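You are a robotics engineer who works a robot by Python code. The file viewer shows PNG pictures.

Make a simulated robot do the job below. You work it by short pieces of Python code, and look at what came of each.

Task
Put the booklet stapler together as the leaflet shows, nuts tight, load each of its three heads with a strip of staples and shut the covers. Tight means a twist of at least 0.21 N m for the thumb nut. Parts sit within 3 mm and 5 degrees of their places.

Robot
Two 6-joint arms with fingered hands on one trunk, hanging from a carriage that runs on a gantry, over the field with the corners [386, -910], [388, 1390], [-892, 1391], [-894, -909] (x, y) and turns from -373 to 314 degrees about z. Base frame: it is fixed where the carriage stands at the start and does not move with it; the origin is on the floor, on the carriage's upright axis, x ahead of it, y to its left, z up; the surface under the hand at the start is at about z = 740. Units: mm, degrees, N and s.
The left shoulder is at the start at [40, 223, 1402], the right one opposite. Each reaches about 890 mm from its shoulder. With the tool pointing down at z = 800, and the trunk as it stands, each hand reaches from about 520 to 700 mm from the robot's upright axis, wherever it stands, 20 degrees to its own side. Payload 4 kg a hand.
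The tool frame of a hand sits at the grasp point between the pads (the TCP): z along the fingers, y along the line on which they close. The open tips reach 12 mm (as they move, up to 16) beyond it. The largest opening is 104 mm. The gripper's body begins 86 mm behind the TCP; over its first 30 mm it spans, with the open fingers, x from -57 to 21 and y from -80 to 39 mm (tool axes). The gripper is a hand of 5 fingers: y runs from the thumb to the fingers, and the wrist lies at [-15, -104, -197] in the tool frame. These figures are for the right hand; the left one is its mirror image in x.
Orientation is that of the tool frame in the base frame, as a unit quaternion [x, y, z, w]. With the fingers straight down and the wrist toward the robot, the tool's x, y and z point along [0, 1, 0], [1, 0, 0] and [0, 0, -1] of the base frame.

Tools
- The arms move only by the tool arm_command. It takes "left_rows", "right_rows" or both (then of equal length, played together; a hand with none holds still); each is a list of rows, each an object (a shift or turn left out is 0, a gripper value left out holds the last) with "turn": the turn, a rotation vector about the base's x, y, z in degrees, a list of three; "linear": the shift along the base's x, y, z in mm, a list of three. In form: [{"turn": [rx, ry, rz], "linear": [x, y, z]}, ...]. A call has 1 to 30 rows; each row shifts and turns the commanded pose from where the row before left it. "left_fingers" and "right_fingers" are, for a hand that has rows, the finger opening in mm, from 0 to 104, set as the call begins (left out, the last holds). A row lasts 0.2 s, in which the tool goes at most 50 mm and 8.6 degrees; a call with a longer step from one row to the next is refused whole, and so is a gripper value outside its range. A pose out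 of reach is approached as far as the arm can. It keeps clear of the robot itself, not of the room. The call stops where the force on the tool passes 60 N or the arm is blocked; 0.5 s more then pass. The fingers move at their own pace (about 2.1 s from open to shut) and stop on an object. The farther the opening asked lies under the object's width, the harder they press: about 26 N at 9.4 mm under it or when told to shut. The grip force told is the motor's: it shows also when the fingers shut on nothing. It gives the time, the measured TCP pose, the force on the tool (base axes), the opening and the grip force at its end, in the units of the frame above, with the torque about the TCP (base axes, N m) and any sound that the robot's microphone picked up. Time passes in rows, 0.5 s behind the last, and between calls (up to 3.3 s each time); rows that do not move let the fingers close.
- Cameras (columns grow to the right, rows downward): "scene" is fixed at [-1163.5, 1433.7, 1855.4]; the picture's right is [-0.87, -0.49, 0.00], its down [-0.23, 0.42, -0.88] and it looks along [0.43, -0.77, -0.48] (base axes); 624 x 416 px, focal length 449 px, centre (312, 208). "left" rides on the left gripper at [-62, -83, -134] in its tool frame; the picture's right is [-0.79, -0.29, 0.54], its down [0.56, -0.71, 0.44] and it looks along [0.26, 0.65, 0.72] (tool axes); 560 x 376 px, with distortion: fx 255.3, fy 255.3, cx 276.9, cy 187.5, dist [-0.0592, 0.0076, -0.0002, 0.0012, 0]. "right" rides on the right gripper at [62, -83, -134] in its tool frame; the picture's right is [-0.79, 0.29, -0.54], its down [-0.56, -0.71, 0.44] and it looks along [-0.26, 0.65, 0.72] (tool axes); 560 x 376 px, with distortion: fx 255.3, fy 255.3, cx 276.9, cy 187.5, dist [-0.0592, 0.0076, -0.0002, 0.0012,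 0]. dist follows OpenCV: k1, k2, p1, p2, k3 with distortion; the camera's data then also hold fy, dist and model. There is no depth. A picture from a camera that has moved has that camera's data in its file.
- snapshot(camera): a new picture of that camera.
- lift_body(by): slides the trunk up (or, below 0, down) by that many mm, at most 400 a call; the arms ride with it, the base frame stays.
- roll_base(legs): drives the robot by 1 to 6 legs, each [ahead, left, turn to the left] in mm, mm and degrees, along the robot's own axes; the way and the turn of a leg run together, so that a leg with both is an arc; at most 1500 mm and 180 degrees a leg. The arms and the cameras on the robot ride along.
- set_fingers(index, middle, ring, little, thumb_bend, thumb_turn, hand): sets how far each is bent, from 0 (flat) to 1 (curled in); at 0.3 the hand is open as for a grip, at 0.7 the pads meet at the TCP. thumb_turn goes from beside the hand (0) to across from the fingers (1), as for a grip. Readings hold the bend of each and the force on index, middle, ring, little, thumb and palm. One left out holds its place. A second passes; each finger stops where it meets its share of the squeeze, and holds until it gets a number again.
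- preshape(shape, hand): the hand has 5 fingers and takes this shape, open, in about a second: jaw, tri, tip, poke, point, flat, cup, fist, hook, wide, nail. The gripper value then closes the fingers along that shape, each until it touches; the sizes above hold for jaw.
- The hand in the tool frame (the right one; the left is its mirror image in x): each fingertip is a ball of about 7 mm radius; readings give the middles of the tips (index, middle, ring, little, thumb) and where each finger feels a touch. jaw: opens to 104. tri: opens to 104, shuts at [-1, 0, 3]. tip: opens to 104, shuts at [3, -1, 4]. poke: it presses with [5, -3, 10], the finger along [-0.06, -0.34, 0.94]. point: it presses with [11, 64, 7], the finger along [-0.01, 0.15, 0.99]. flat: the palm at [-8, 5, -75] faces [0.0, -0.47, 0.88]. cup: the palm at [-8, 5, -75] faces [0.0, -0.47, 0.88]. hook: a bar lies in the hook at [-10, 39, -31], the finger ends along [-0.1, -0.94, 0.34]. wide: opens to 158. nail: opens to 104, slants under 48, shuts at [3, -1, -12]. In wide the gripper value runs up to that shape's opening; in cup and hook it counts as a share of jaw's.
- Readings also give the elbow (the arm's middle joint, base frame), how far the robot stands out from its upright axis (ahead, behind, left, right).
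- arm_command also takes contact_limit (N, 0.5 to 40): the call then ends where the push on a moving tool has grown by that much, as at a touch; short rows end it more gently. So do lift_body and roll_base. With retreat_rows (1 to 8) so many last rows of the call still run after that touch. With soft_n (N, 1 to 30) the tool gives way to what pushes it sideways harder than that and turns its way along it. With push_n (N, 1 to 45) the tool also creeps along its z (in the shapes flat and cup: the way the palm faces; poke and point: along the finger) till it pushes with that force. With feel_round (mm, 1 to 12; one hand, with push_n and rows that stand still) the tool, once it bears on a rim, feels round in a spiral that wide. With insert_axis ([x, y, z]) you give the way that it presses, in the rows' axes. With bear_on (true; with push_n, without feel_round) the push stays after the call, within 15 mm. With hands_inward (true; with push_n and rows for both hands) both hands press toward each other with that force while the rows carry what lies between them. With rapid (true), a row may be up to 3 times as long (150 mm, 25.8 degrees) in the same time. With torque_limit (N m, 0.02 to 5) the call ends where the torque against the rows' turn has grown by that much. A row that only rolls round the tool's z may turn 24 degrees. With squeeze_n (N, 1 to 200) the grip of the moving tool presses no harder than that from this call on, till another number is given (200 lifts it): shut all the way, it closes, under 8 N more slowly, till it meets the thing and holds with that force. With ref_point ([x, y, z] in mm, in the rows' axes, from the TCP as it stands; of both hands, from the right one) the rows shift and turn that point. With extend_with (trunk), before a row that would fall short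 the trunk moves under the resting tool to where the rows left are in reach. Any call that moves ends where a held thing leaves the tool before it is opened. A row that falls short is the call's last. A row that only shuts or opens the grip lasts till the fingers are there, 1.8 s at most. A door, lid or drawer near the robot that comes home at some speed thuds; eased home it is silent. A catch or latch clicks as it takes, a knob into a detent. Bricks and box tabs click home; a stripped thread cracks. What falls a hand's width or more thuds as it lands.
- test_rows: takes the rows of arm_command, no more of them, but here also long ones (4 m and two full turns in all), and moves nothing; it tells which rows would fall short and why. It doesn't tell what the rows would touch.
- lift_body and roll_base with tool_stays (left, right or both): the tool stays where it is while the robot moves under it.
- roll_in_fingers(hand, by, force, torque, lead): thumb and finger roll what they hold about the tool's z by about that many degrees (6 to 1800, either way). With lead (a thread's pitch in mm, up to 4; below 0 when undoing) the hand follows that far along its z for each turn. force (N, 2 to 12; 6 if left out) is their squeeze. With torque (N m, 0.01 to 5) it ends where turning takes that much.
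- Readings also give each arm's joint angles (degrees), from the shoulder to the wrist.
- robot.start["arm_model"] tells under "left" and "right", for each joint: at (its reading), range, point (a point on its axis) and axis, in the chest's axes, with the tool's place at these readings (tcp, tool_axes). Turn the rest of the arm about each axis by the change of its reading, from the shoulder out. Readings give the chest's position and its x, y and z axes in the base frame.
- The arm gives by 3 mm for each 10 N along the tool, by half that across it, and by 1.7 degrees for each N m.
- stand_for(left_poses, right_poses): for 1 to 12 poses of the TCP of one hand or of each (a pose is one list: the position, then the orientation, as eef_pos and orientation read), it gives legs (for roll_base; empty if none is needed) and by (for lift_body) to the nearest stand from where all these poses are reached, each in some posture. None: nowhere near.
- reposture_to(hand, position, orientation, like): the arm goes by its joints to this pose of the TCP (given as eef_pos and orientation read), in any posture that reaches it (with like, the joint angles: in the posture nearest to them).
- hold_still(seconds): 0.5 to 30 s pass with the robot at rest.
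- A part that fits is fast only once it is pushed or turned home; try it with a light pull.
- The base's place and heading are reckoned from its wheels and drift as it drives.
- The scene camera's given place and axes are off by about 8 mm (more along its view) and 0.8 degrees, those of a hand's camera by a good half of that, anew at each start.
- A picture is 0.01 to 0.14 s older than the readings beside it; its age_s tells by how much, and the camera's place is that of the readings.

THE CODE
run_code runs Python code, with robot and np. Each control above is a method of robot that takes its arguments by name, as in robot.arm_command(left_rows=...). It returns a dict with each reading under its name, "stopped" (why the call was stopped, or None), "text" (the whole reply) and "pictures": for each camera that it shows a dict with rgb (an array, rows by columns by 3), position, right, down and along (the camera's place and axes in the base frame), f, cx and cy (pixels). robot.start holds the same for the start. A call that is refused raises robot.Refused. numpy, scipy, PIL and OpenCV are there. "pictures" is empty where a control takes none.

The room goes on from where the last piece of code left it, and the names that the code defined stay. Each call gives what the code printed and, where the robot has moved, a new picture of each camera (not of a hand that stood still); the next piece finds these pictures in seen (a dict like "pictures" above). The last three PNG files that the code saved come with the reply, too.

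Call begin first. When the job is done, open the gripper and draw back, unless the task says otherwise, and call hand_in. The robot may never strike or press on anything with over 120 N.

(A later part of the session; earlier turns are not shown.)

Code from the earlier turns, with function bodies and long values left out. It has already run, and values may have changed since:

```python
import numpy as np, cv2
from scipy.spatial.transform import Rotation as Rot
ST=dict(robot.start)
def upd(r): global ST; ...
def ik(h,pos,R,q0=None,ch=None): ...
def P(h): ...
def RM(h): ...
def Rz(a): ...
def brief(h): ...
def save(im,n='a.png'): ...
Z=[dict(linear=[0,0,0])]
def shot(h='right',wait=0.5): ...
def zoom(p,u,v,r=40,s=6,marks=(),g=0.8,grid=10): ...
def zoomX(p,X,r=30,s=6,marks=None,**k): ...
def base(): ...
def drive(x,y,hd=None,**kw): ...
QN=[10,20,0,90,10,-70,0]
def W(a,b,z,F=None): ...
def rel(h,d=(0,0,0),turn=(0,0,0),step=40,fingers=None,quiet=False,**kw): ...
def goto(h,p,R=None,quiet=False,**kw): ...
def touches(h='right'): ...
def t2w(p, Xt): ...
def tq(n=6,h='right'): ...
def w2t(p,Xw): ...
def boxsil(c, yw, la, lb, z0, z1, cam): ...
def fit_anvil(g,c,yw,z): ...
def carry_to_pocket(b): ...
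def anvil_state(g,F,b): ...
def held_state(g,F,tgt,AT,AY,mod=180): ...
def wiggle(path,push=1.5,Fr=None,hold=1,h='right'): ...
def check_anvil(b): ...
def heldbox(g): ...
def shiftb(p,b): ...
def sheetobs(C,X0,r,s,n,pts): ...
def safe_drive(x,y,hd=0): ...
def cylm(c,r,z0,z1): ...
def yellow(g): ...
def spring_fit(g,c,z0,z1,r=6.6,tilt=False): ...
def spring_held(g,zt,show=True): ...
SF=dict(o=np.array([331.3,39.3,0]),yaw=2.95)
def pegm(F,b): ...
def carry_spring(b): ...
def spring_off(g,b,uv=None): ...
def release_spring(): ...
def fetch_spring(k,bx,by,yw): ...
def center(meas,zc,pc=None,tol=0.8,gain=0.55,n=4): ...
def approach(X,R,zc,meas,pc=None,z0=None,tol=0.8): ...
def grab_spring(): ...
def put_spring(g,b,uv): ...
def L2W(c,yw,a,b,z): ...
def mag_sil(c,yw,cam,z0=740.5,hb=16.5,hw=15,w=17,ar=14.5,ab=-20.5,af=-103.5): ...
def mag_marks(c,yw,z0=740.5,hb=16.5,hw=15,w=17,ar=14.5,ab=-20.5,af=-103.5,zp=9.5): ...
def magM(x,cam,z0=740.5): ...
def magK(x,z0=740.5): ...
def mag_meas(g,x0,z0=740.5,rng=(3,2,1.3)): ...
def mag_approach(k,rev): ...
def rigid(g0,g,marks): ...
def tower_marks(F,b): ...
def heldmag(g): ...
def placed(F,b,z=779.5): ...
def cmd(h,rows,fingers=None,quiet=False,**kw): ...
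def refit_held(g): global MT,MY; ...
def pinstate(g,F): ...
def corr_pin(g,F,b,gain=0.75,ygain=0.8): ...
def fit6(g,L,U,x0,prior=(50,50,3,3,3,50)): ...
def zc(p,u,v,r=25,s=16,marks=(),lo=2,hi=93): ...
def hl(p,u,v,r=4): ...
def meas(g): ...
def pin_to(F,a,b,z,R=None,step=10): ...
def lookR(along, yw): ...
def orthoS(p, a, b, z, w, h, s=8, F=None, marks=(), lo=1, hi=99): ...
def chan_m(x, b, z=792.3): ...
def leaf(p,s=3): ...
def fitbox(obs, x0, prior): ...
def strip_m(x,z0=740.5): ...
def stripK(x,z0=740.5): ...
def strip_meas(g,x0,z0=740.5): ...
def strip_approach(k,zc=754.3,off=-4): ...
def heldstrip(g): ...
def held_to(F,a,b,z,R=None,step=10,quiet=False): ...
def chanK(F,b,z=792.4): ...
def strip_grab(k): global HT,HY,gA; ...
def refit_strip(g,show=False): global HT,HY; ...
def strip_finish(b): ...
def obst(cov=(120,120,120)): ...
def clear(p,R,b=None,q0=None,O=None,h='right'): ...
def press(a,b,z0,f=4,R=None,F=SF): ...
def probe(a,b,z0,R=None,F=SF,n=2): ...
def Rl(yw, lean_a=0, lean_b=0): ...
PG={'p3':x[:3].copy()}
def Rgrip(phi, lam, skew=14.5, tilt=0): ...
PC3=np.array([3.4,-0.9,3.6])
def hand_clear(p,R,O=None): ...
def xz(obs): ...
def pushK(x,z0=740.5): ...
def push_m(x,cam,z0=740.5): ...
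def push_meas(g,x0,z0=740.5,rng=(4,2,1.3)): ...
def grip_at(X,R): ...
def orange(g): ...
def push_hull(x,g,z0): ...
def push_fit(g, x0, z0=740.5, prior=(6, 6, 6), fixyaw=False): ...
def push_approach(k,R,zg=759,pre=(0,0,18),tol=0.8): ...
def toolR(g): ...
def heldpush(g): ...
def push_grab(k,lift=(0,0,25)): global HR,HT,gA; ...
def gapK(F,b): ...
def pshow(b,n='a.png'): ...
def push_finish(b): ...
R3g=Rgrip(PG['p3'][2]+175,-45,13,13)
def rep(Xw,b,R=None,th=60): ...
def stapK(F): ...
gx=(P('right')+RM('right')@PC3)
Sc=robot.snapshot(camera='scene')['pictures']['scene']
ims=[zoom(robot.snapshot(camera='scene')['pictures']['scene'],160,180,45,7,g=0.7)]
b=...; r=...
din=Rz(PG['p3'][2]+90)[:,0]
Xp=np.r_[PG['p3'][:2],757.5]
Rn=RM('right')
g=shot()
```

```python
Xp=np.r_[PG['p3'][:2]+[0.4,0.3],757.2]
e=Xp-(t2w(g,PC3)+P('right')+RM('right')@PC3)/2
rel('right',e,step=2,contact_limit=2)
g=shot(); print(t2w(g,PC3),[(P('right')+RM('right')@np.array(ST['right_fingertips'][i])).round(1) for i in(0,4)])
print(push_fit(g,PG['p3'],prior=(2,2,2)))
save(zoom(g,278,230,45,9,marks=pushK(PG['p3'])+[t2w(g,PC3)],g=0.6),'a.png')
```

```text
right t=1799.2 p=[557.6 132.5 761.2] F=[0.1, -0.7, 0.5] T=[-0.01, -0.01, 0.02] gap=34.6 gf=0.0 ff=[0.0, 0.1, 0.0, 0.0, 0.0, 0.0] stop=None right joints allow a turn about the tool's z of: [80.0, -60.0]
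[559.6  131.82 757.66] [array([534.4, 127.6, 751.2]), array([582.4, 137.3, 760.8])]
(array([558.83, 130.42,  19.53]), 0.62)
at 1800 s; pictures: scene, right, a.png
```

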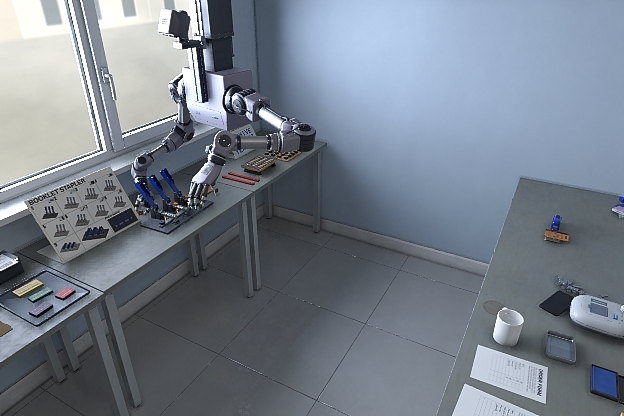

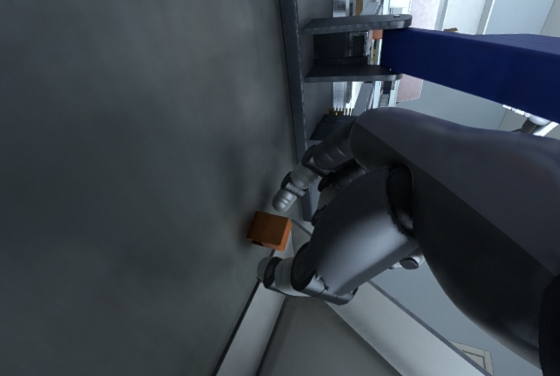

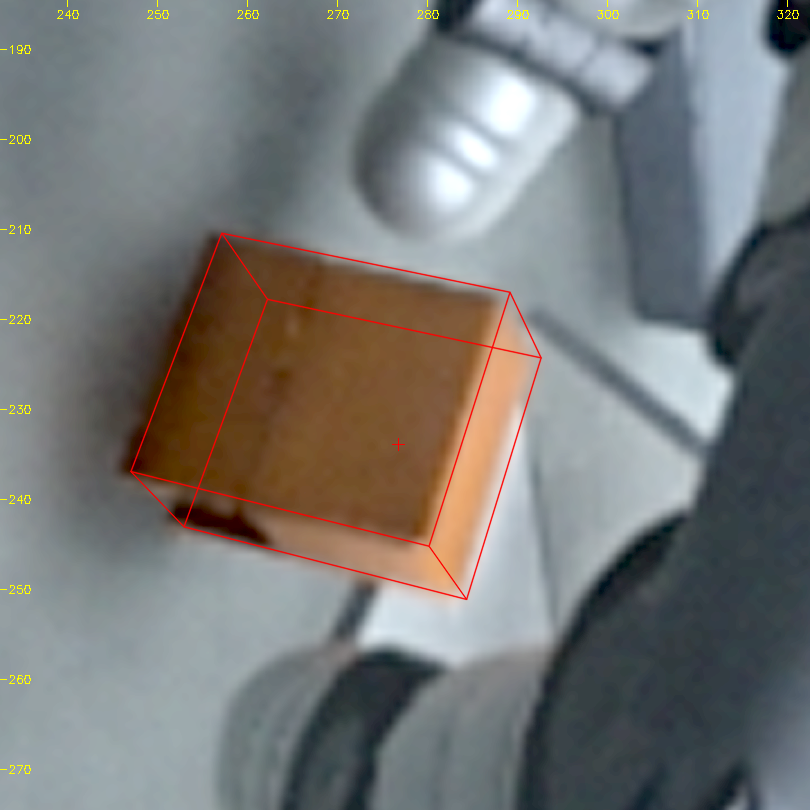

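```python
rel('right',[-0.9,-0.3,-0.5],quiet=True)
cmd('right',Z*12,fingers=0,squeeze_n=6); print(touches())
gA=shot(); x,q=push_fit(gA,PG['p3'],prior=(2,2,3)); print(x,q)
HT=w2t(gA,np.r_[x[:2],740.5]); HR=toolR(gA).T@Rz(x[2]); zA=P('right')[2]; zA2=t2w(gA,[0,0,0])[2]; print(HT,zA,zA2)
rel('right',[0,0,9],step=2)
g=shot(); print(touches())
save(np.hstack([zoom(gA,272,232,35,9,marks=heldpush(gA),g=0.6),zoom(g,272,232,35,9,marks=heldpush(g),g=0.6)]),'a.png')
```

```text
right t=1803.6 p=[556.7 132.6 759.8] F=[-0.4, -0.7, -0.3] T=[-0.03, -0.04, 0.03] gap=16.7 gf=6.0 ff=[5.5, 0.0, 0.1, 0.1, 5.6, 0.0] stop=None right joints allow a turn about the tool's z of: [80.0, -60.0]
[array([6. , 9.8, 4.8]), array([ -0.1, -10.6,   2. ])]
[558.8  133.27  20.35] 0.59
[15.28 -0.36 14.15] 759.9 761.2539199294725
right t=1805.6 p=[555.1 131.4 770.3] F=[0.1, 0.3, 0.3] T=[-0.01, -0.04, 0.0] gap=16.6 gf=6.0 ff=[5.9, 0.0, 0.0, 0.1, 5.9, 0.0] stop=None right joints allow a turn about the tool's z of: [80.0, -60.0]
[array([5.6, 9. , 5.8]), array([  0.7, -10.5,   2.1])]
at 1806 s; pictures: scene, right, a.png
```

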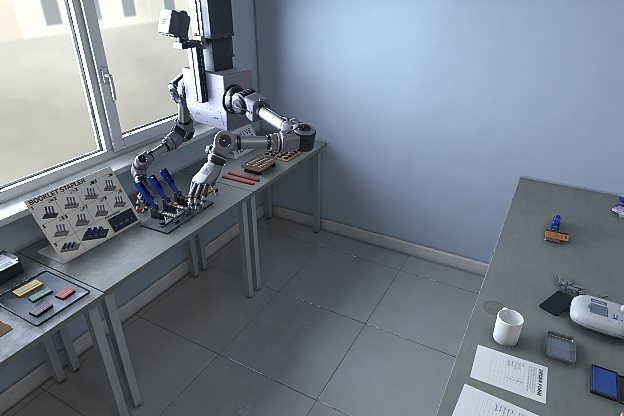

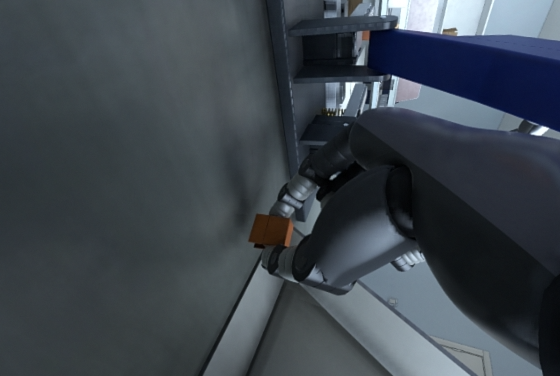

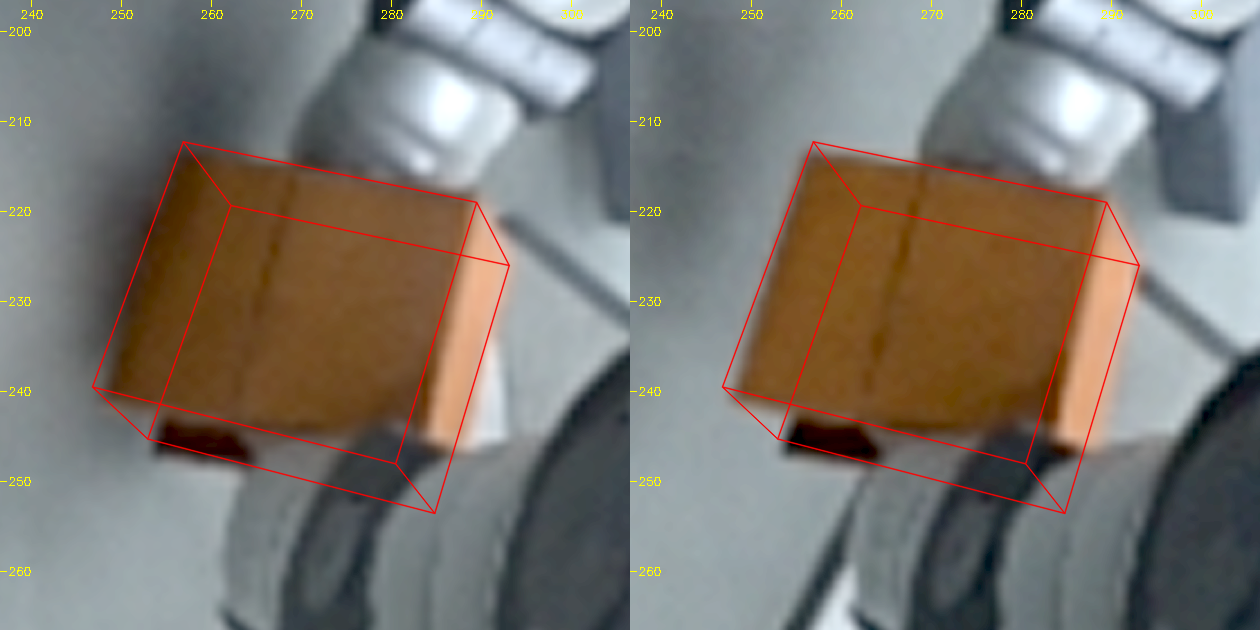

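```python
rel('right',np.array([558.5,30,770.5])-P('right'),step=5,contact_limit=2.5)
b=base(); r=drive(b[0],-365,contact_limit=2.5)
if not r['stopped']:
    b=base(); drive(b[0]-15,b[1]-30,contact_limit=3)
    upd(robot.lift_body(by=40))
    b=base(); drive(b[0]-225,b[1]-20)
g=shot(); print(brief('right'),touches()); save(zoom(g,272,232,35,9,marks=heldpush(g),g=0.6),'a.png')
```

```text
right t=1810.8 p=[560.1  31.3 769.3] F=[-0.1, 0.3, 0.1] T=[0.03, 0.0, 0.02] gap=16.6 gf=5.3 ff=[5.8, 0.0, 0.1, 0.0, 5.9, 0.1] stop=None right joints allow a turn about the tool's z of: [60.0, -60.0]
base [ 222.6  -362.4    79.96] R [ 562.  -173.1  769.2] L [-113.   167.3 1104.9] None 
base [ 208.3  -392.3    79.96] R [ 548.  -203.2  770.1] L [-127.4  138.7 1103.7] None 
base [ -19.4  -412.4    80.04] R [ 319.6 -222.3  809.3] L [-354.4  119.5 1144.5] None 
right t=1820.7 p=[ 319.5 -222.2  809.4] F=[-0.7, 1.0, -1.1] T=[-0.02, 0.02, -0.02] gap=16.3 gf=6.0 ff=[6.0, 0.0, 0.0, 0.0, 5.9, 0.0] stop=None [array([6.5, 9.3, 5.2]), array([  1.3, -11.5,   2.6])]
at 1821 s; pictures: scene, right, left, a.png
```

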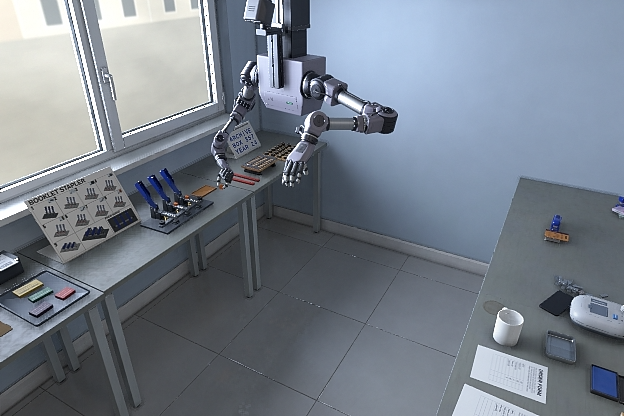

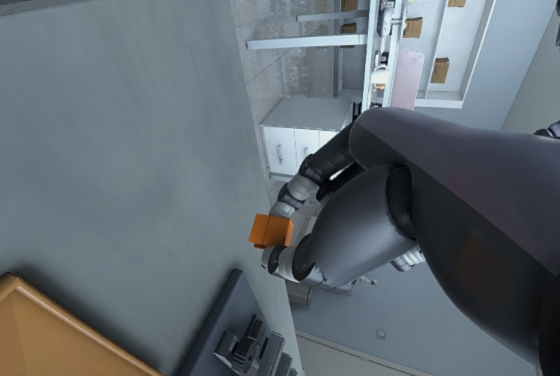

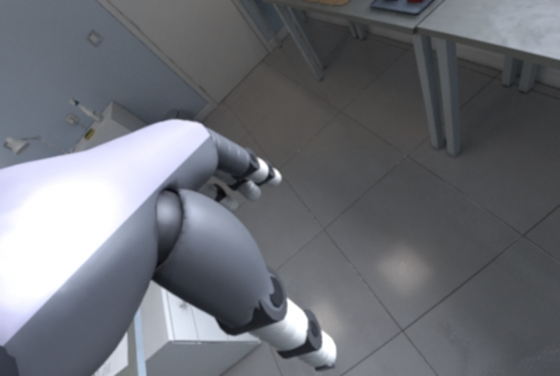

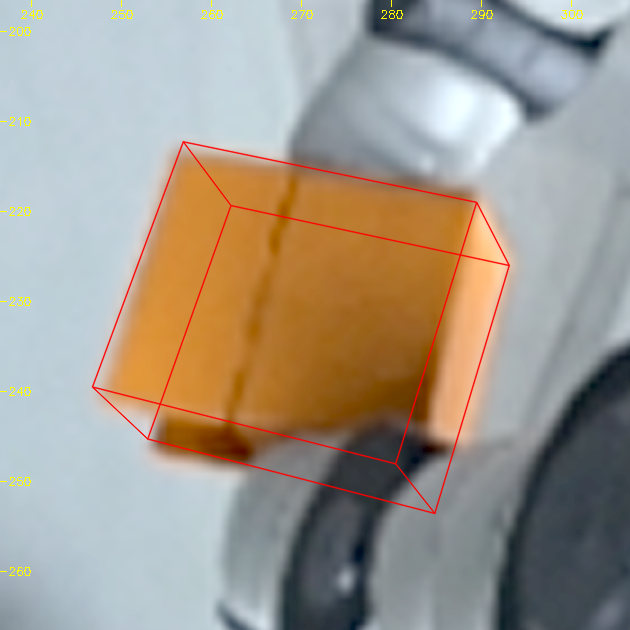

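```python
r=upd(robot.lift_body(by=-38)); print(P('right'))
rel('right',[0,0,-16],step=0.8,contact_limit=1.5)
cmd('right',Z*5,fingers=36)
g0=shot()
rel('right',-25*din+[0,0,12],step=4,quiet=True); rel('right',[0,0,25],step=6,quiet=True)
g=shot(); c=t2w(g0,HT); x,q=push_fit(g0,np.array([c[0],c[1],20.])); print(x,q); PG['p4']=x
save(np.hstack([zoom(g0,272,232,35,9,marks=pushK(x),g=0.6),zoomX(g,np.r_[x[:2],752],35,9,marks=pushK(x),g=0.6)]),'a.png')
```

```text
[ 320.3 -221.2  770.8]
right t=1825.6 p=[ 318.6 -222.5  759.4] F=[-0.6, 0.2, 1.9] T=[0.0, -0.01, -0.01] gap=16.3 gf=6.3 ff=[6.0, 0.0, 0.1, 0.1, 6.0, 0.0] stop=stopped in row 17 (right hand): the force on the tool changed by as much as was asked; the commanded pose now lies on the row's line, as far along as the tool got right joints allow a turn about the tool's z of: [60.0, -60.0] | stopped in row 17 (right hand): the force on the tool changed by as much as was asked; the commanded pose now lies on the row's line, as far along as the tool got
right t=1827.7 p=[ 320.8 -221.7  760.2] F=[0.3, 0.1, -0.3] T=[-0.01, 0.04, 0.0] gap=35.5 gf=0.0 ff=[0.1, 0.1, 0.0, 0.0, 0.1, 0.1] stop=None right joints allow a turn about the tool's z of: [60.0, -60.0]
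[ 324.52 -222.66   23.53] 0.71
at 1832 s; pictures: scene, right, left, a.png
```

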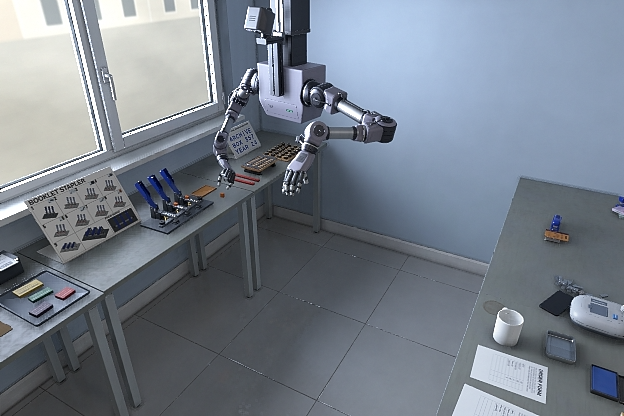

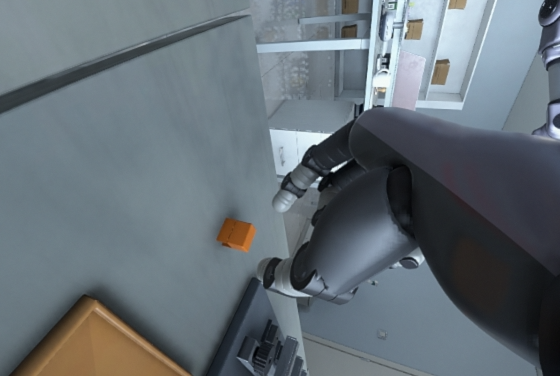

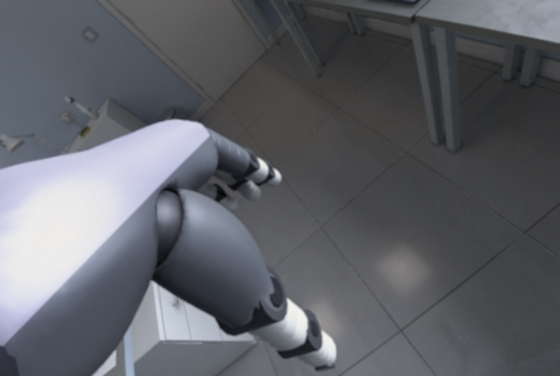

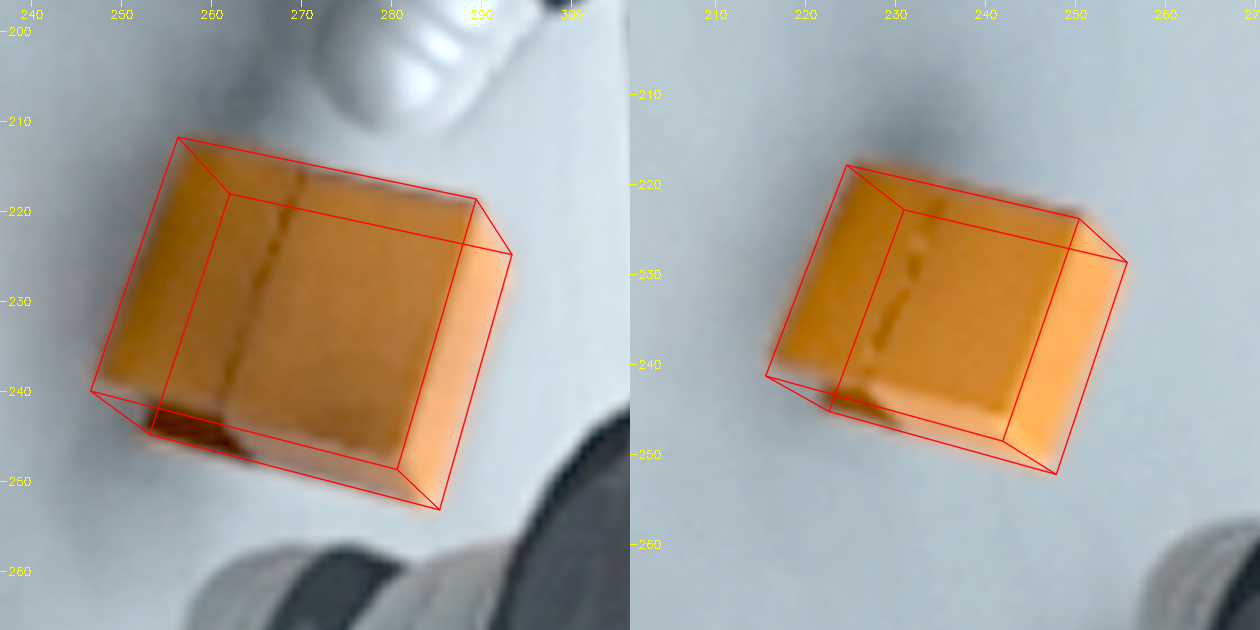

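```python
upd(robot.lift_body(by=130))
b=base(); drive(-180,b[1]); drive(-180,140)
r=upd(robot.roll_base(legs=[[0,0,-base()[2]]])); print(base(),P('right'),P('left'),r['stopped'],ST['chest position'])
R=Rgrip(21-90,10,19); dz=ST['chest position'][2]-1280
pc_=grip_at([310,-215,800+dz],R); q,e=ik('right',pc_,R,q0=QN); print(pc_,q,e)
r=upd(robot.reposture_to(hand='right',position=pc_.tolist(),orientation=Rot.from_matrix(R).as_quat().tolist(),like=q.tolist())); print(brief('right'),ST['right_joint angles'])
cmd('right',Z*3,fingers=28,quiet=True)
upd(robot.lift_body(by=float(-dz)))
g=shot(); o=push_fit(g,PG['p4']); print(o,P('right'))
save(zoomX(g,np.r_[o[0][:2],752],35,9,marks=pushK(o[0]),g=0.7),'a.png')
```

```text
base [-179.3  -410.9    79.81] R [ 168.8 -247.1  928.6] L [-513.9  120.  1236.1] None 
base [-181.3  142.3   79.9] R [166.9 307.7 928.3] L [-516.2  673.2 1235.6] None 
[-181.4   142.2    -0.27] [  41.5 -172.3  927.1] [ 284.7  562.7 1234.7] None [-181.4, 142.2, 1469.3]
[ 306.1  -216.22  992.24] [ 10.7   -1.56   0.    88.4  -34.93 -88.64  88.59] 2.1964951297845196e-13
right t=1847.9 p=[ 306.2 -216.9  990.8] F=[0.3, -1.4, 1.0] T=[-0.02, -0.02, 0.0] gap=35.4 gf=0.1 ff=[0.0, 0.0, 0.0, 0.0, 0.1, 0.0] stop=None [10.6, -1.6, 0.0, 88.5, -35.1, -88.6, 88.5]
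(array([ 322.4 , -221.36,   18.59]), 0.82) [ 307.4 -215.9  802.1]
at 1853 s; pictures: scene, right, left, a.png
```

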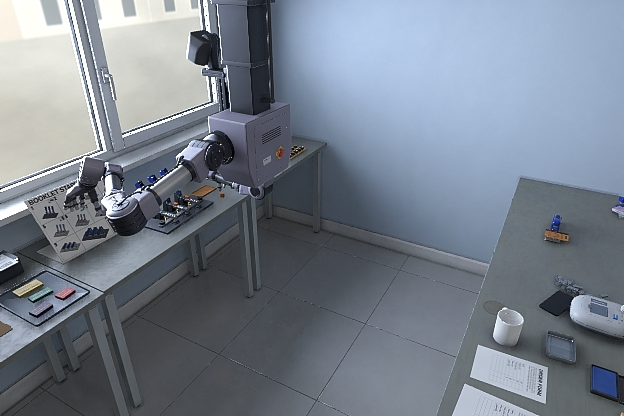

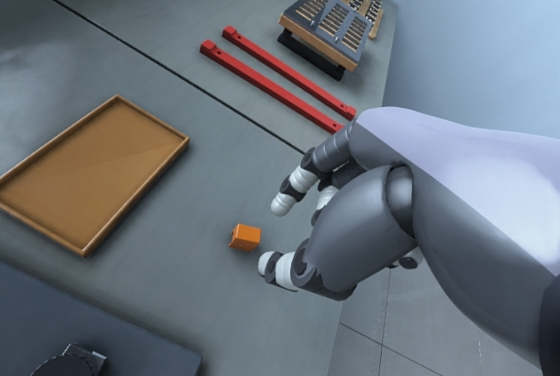

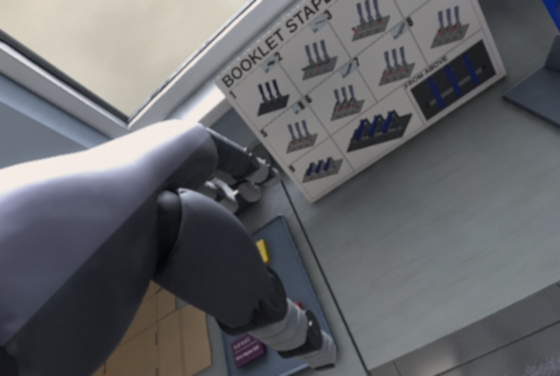

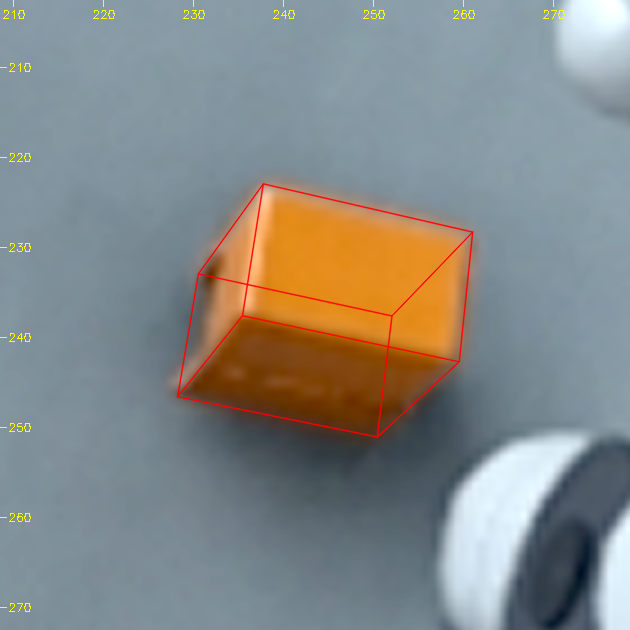

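```python
PG['p4']=o[0]; R=Rgrip(o[0][2]-90,10,18)
goto('right',grip_at([*o[0][:2],792],R),R,step=15,quiet=True)
g=push_approach('p4',R)
```

```text
off [2.08 1.17 1.83] [ 323.34 -220.51   18.91] 0.56
off [ 0.34 -0.67 -0.08] [ 322.38 -221.82   19.13] 0.68
at 1859 s; pictures: scene, right, a.png
```

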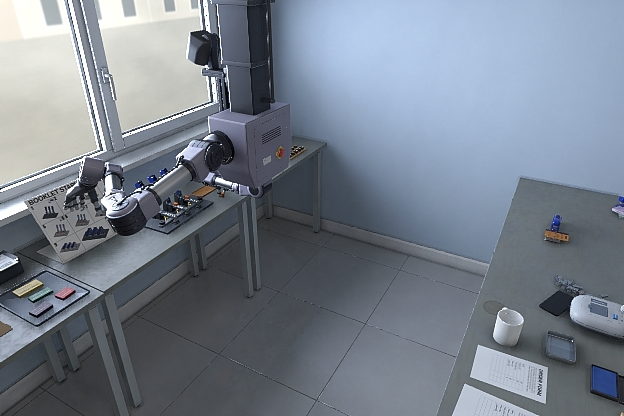

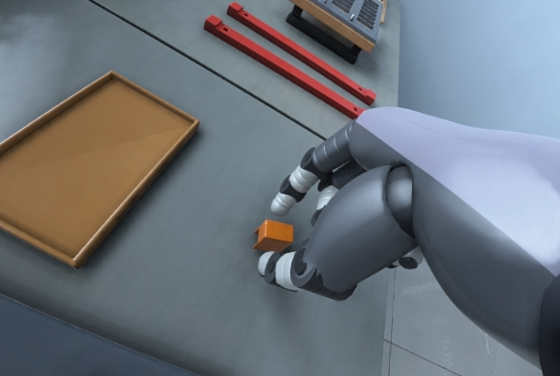

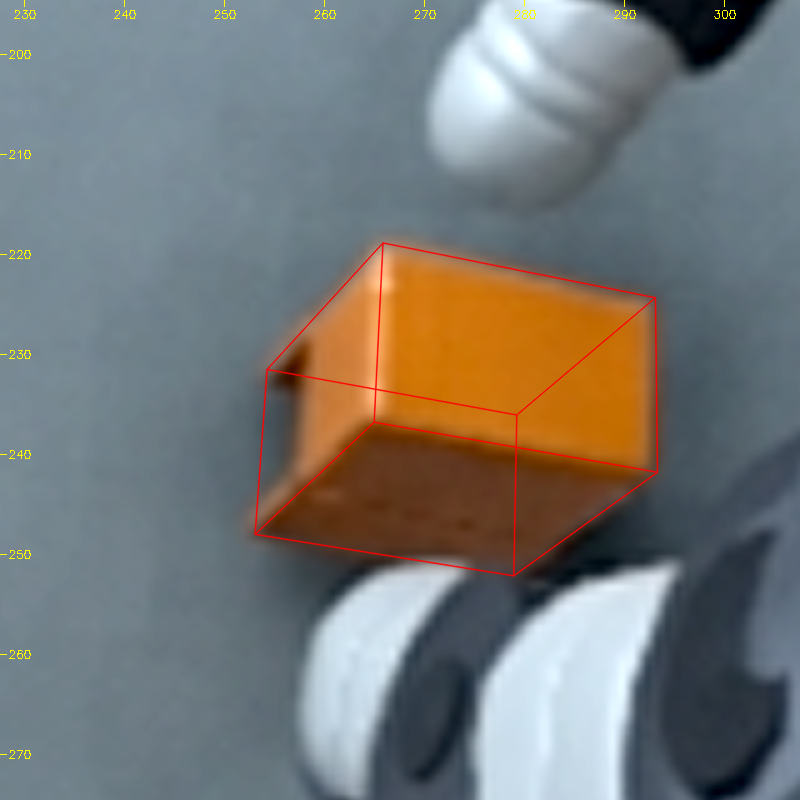

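```python
push_grab('p4')
Rq=Rz(2.95)@HR.T
goto('right',[305,-215,850],Rq,step=15,quiet=True)
drive(-151,488,0)
print(clear(W(68,85,783.5,SF)-Rq@HT,Rq))
held_to(SF,55,85,815,Rq,step=15,quiet=True)
held_to(SF,67.3,85,798,Rq,step=5)
g=pshow(85,'b.png')
```

```text
right t=1862.5 p=[ 318.7 -222.7  761.8] F=[-0.5, -0.2, 0.1] T=[-0.01, 0.02, 0.04] gap=9.7 gf=5.3 ff=[5.2, 0.0, 0.0, 0.0, 5.2, 0.0] stop=None right joints allow a turn about the tool's z of: [80.0, -250.0]
[array([5.6, 4. , 2.8]), array([ 1.7, -8.4,  2.8])]
[ 321.64 -220.47   20.13] 0.49
[-0.   -0.86 21.92] dz pose 0.2680580085919928
right t=1864.4 p=[ 319.4 -222.6  787.3] F=[-0.6, -0.2, -0.1] T=[-0.01, 0.01, 0.01] gap=9.7 gf=5.9 ff=[5.2, 0.1, 0.0, 0.0, 5.2, 0.1] stop=None right joints allow a turn about the tool's z of: [60.0, -220.0]
[array([4.7, 4. , 3.5]), array([ 1.9, -7.8,  2.8])]
base [-149.1   491.6    -0.53] R [334.3 131.1 849.9] L [ 316.7  909.5 1046.9] None 
([25.0, -2.0, 0.0, 67.0, -38.0, -94.0, 108.0], np.float64(0.0), 12, [64.0, 280.0, 983.0], {'covL': (32, 'h10'), 'covC': (56, 'h1'), 'covR': (121, 'h2'), 'leaf': (112, 'h16'), 'wall': (270, 'h16'), 'sign': (678, 'h2')})
right t=1874.7 p=[390.5 126.8 819. ] F=[-0.1, 0.0, -0.8] T=[0.02, 0.0, 0.05] gap=7.3 gf=6.1 ff=[5.0, 0.0, 0.0, 0.0, 5.0, 0.0] stop=None err [ 0.31 -0.12 -0.57] [-0.19  0.42 -0.2 ] []
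[ 66.24  85.71 797.95] [-0.13  0.31 -0.35]
at 1875 s; pictures: scene, right, left, a.png, b.png
```

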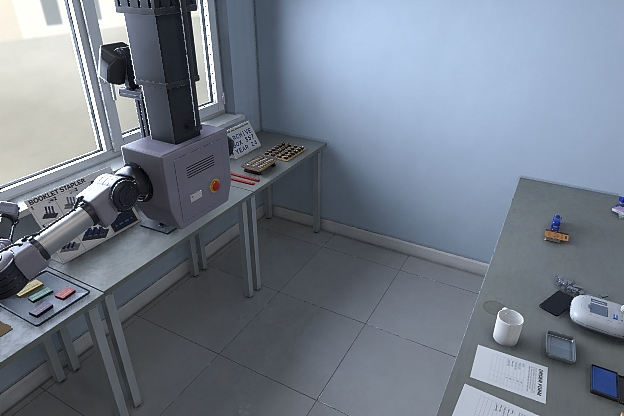

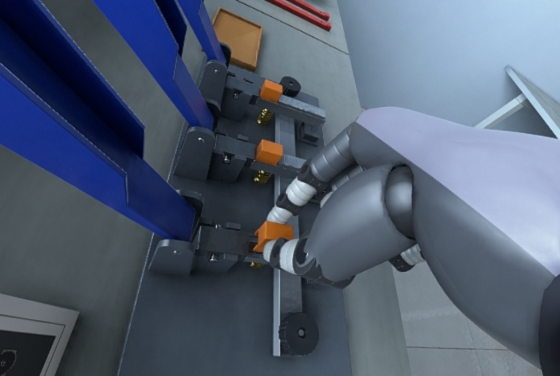

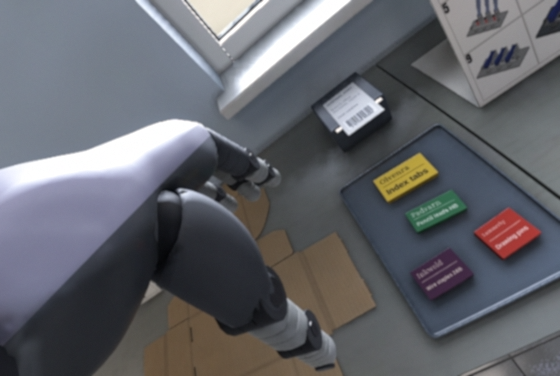

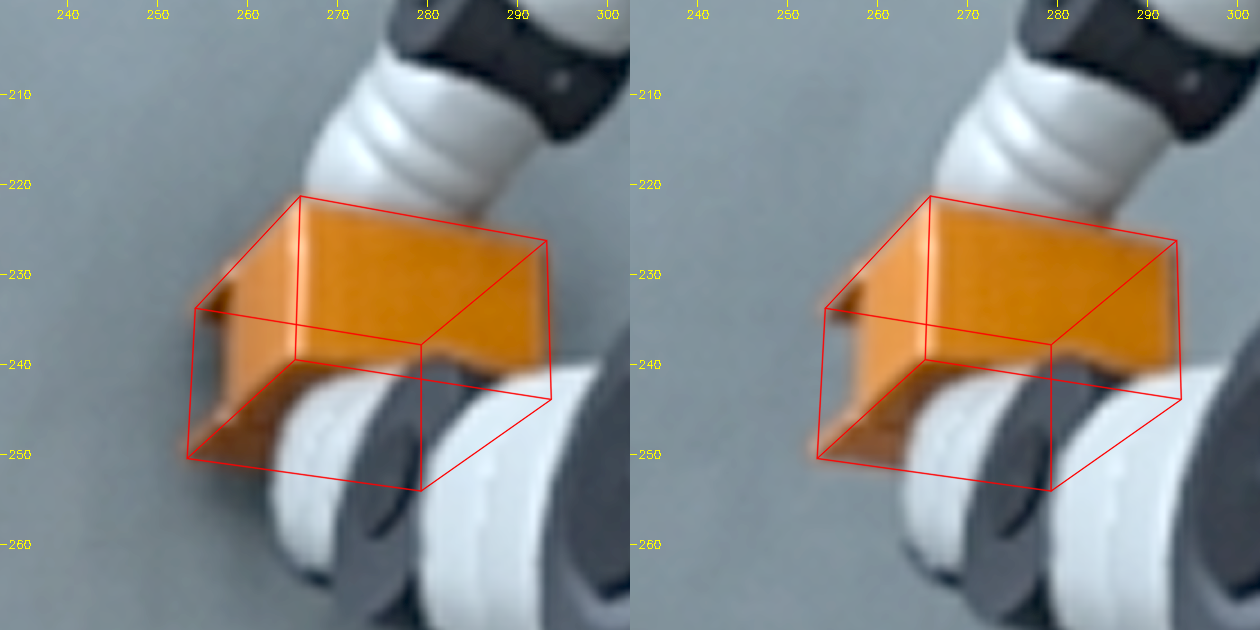

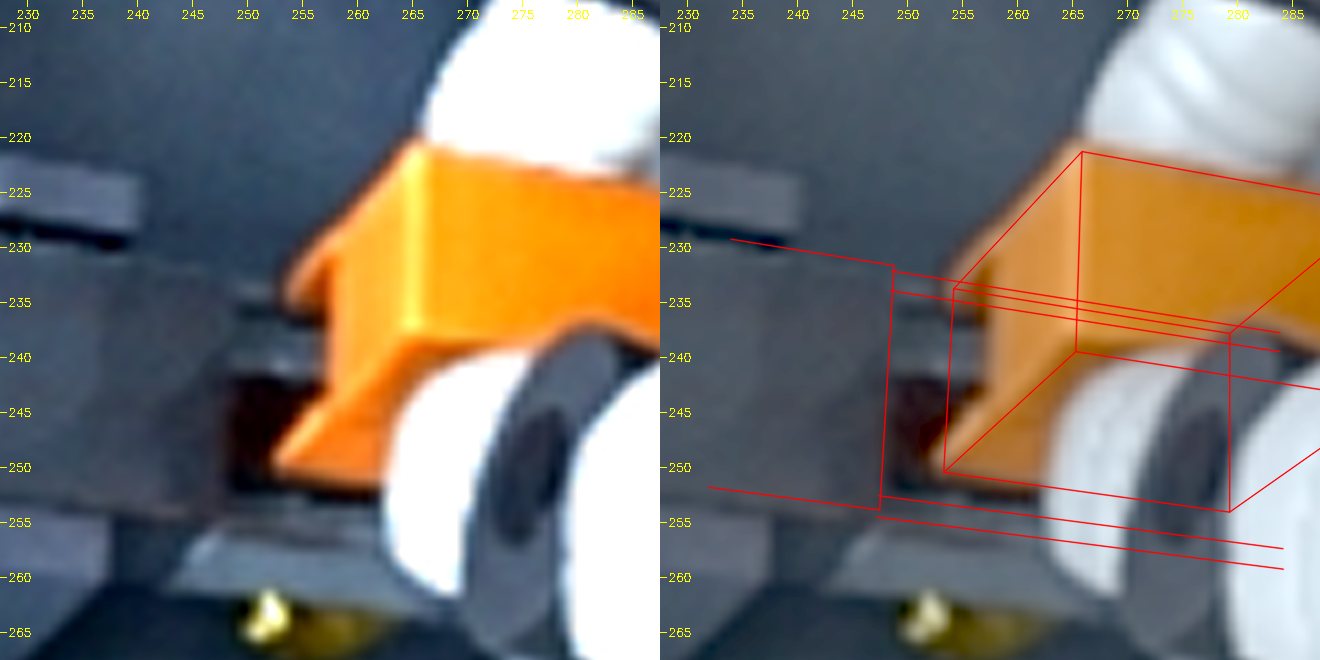

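```python
rel('right',[0.5,-0.3,-18],step=0.7,contact_limit=1.3)
g=pshow(85); print(tq(2),touches())
```

```text
right t=1877.1 p=[390.7 126.5 816.5] F=[0.0, -0.4, 0.6] T=[0.0, 0.04, 0.04] gap=6.8 gf=6.1 ff=[5.6, 0.1, 0.1, 0.0, 5.5, 0.0] stop=stopped in row 7 (right hand): the force on the tool changed by as much as was asked; the commanded pose now lies on the row's line, as far along as the tool got right joints allow a turn about the tool's z of: [70.0, -270.0] | stopped in row 7 (right hand): the force on the tool changed by as much as was asked; the commanded pose now lies on the row's line, as far along as the tool got
[ 67.68  84.35 795.56] [-0.23  0.41 -0.16]
(array([0.01, 0.01, 0.  ]), array([0.21, 0.17, 0.71])) [array([5.2, 4.4, 2.7]), array([ 2.2, -8.3,  3. ])]
at 1879 s; pictures: scene, a.png
```

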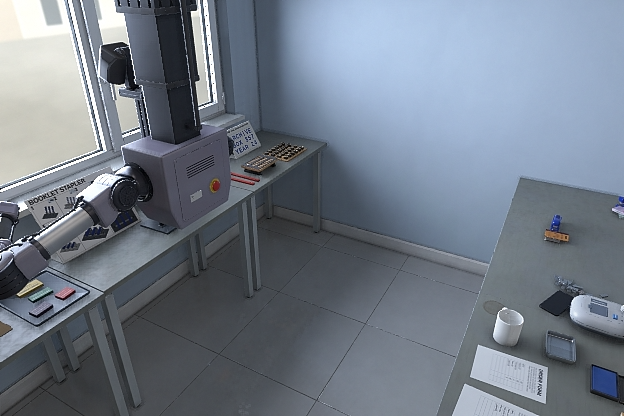

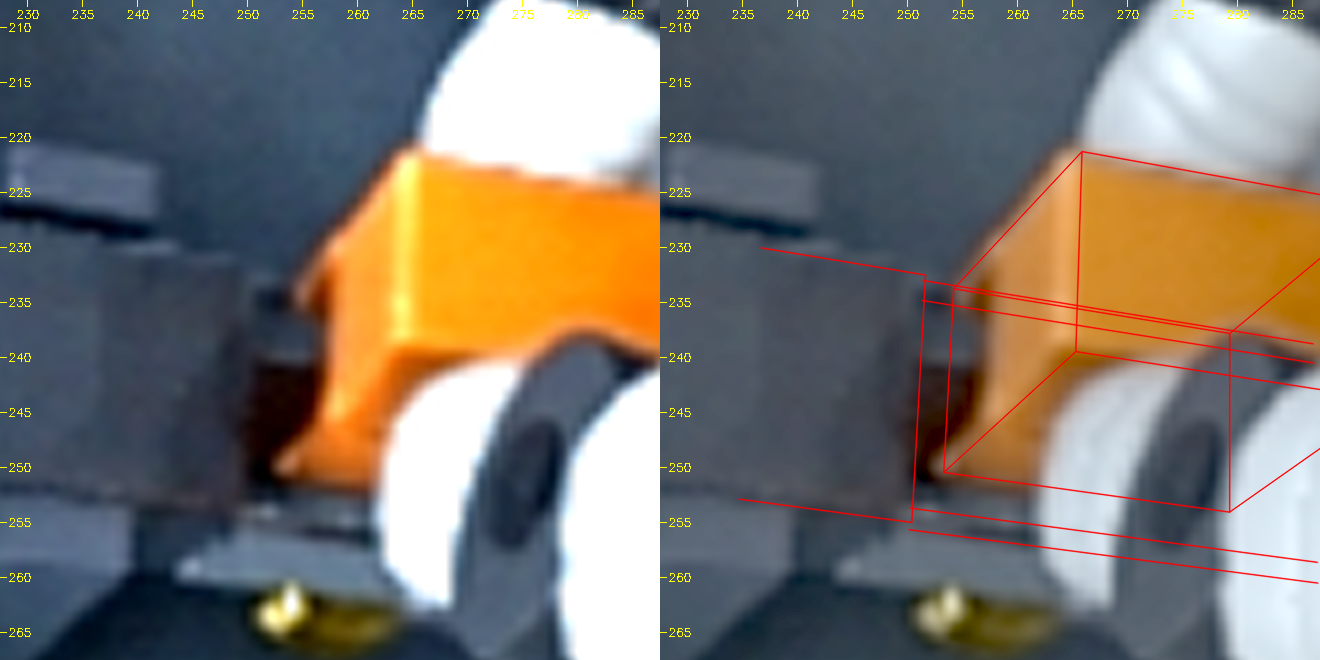

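```python
import inspect
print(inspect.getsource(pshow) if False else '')
rel('right',[1.1,0,1.2],step=1.0)
print(P('right'))
g=pshow(85)
```

```text
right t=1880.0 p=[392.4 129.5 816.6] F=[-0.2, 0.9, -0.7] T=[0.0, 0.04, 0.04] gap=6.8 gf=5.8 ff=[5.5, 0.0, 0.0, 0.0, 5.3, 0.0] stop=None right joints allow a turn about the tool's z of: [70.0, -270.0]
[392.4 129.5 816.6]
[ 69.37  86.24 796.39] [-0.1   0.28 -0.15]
at 1880 s; pictures: scene, a.png
```

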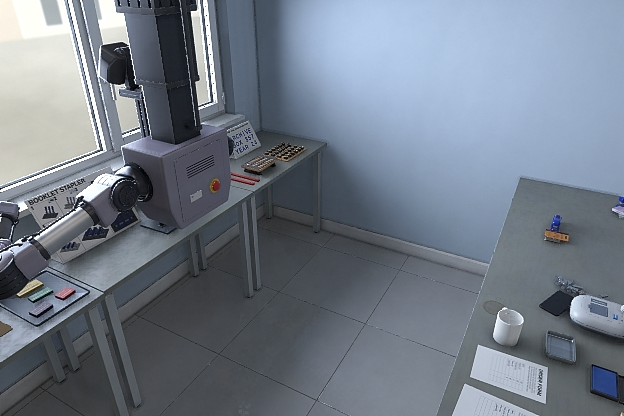

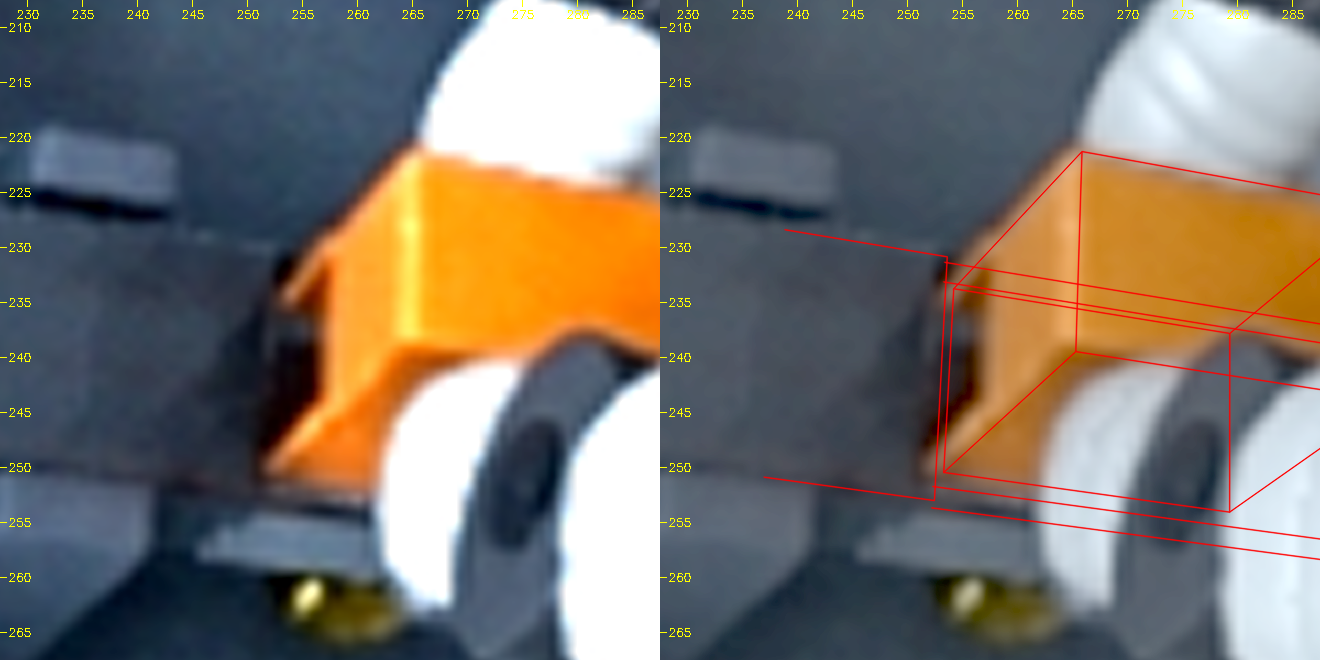

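```python
rel('right',[0,0,-15],step=0.7,contact_limit=1.3)
g=pshow(85)
```

```text
right t=1882.8 p=[392.4 127.6 811.9] F=[-0.3, -0.3, 0.9] T=[-0.02, 0.0, -0.02] gap=6.8 gf=5.6 ff=[5.5, 0.0, 0.1, 0.1, 5.4, 0.0] stop=stopped in row 9 (right hand): the force on the tool changed by as much as was asked; the commanded pose now lies on the row's line, as far along as the tool got right joints allow a turn about the tool's z of: [70.0, -270.0] | stopped in row 9 (right hand): the force on the tool changed by as much as was asked; the commanded pose now lies on the row's line, as far along as the tool got
[ 67.79  86.61 791.63] [-0.11  0.41 -0.16]
at 1883 s; pictures: scene, right, a.png
```

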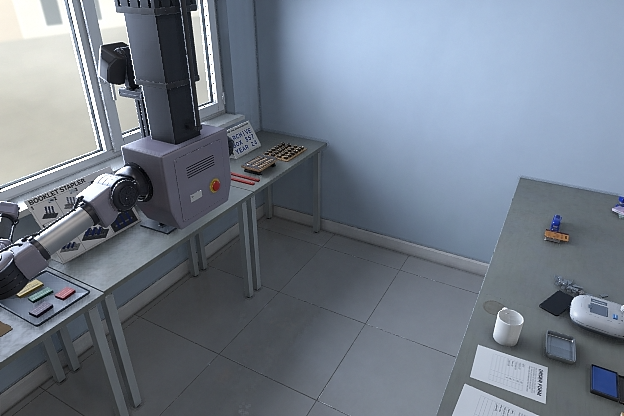

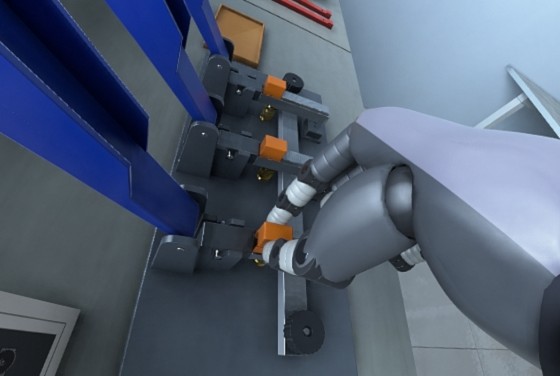

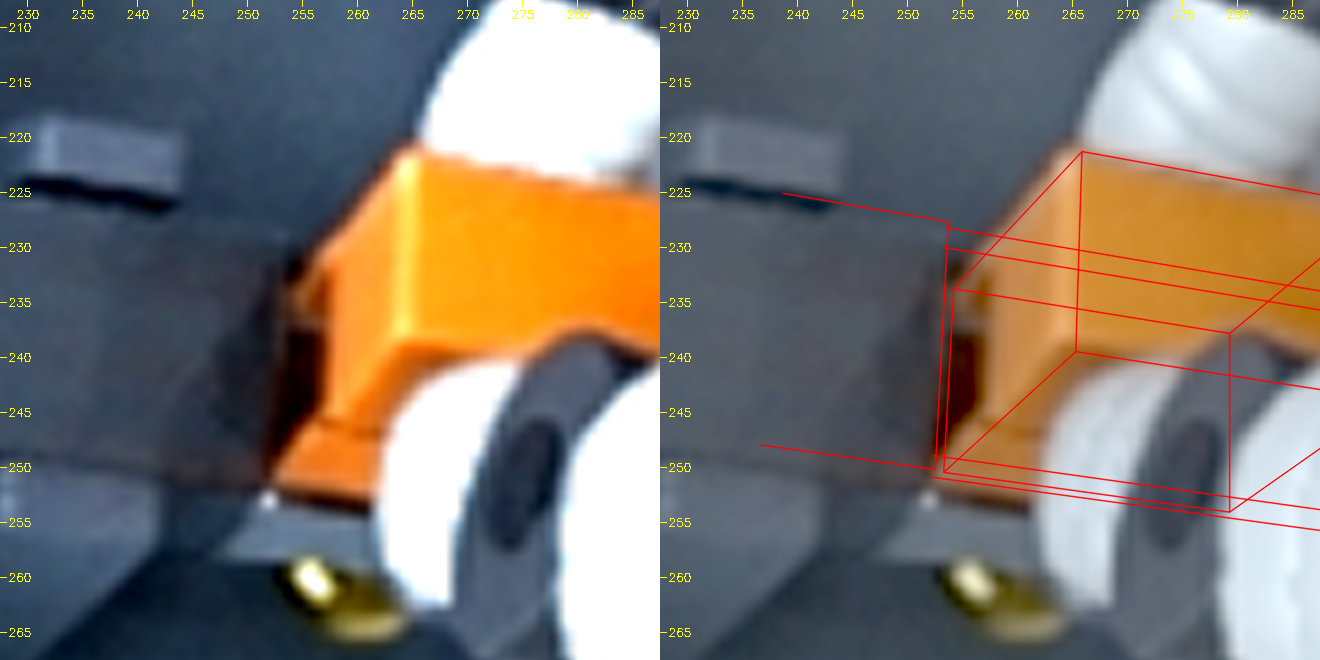

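```python
rel('right',[0,0,-10],step=0.7,contact_limit=2.0)
g=pshow(85)
```

```text
right t=1886.7 p=[391.5 126.9 803.4] F=[0.0, -0.4, 2.1] T=[0.04, 0.04, 0.0] gap=8.2 gf=6.2 ff=[5.5, 0.0, 0.2, 0.0, 5.4, 0.1] stop=None right joints allow a turn about the tool's z of: [70.0, -270.0]
[ 68.63  85.57 781.59] [-0.14  0.24 -0.26]
at 1887 s; pictures: scene, right, a.png
```

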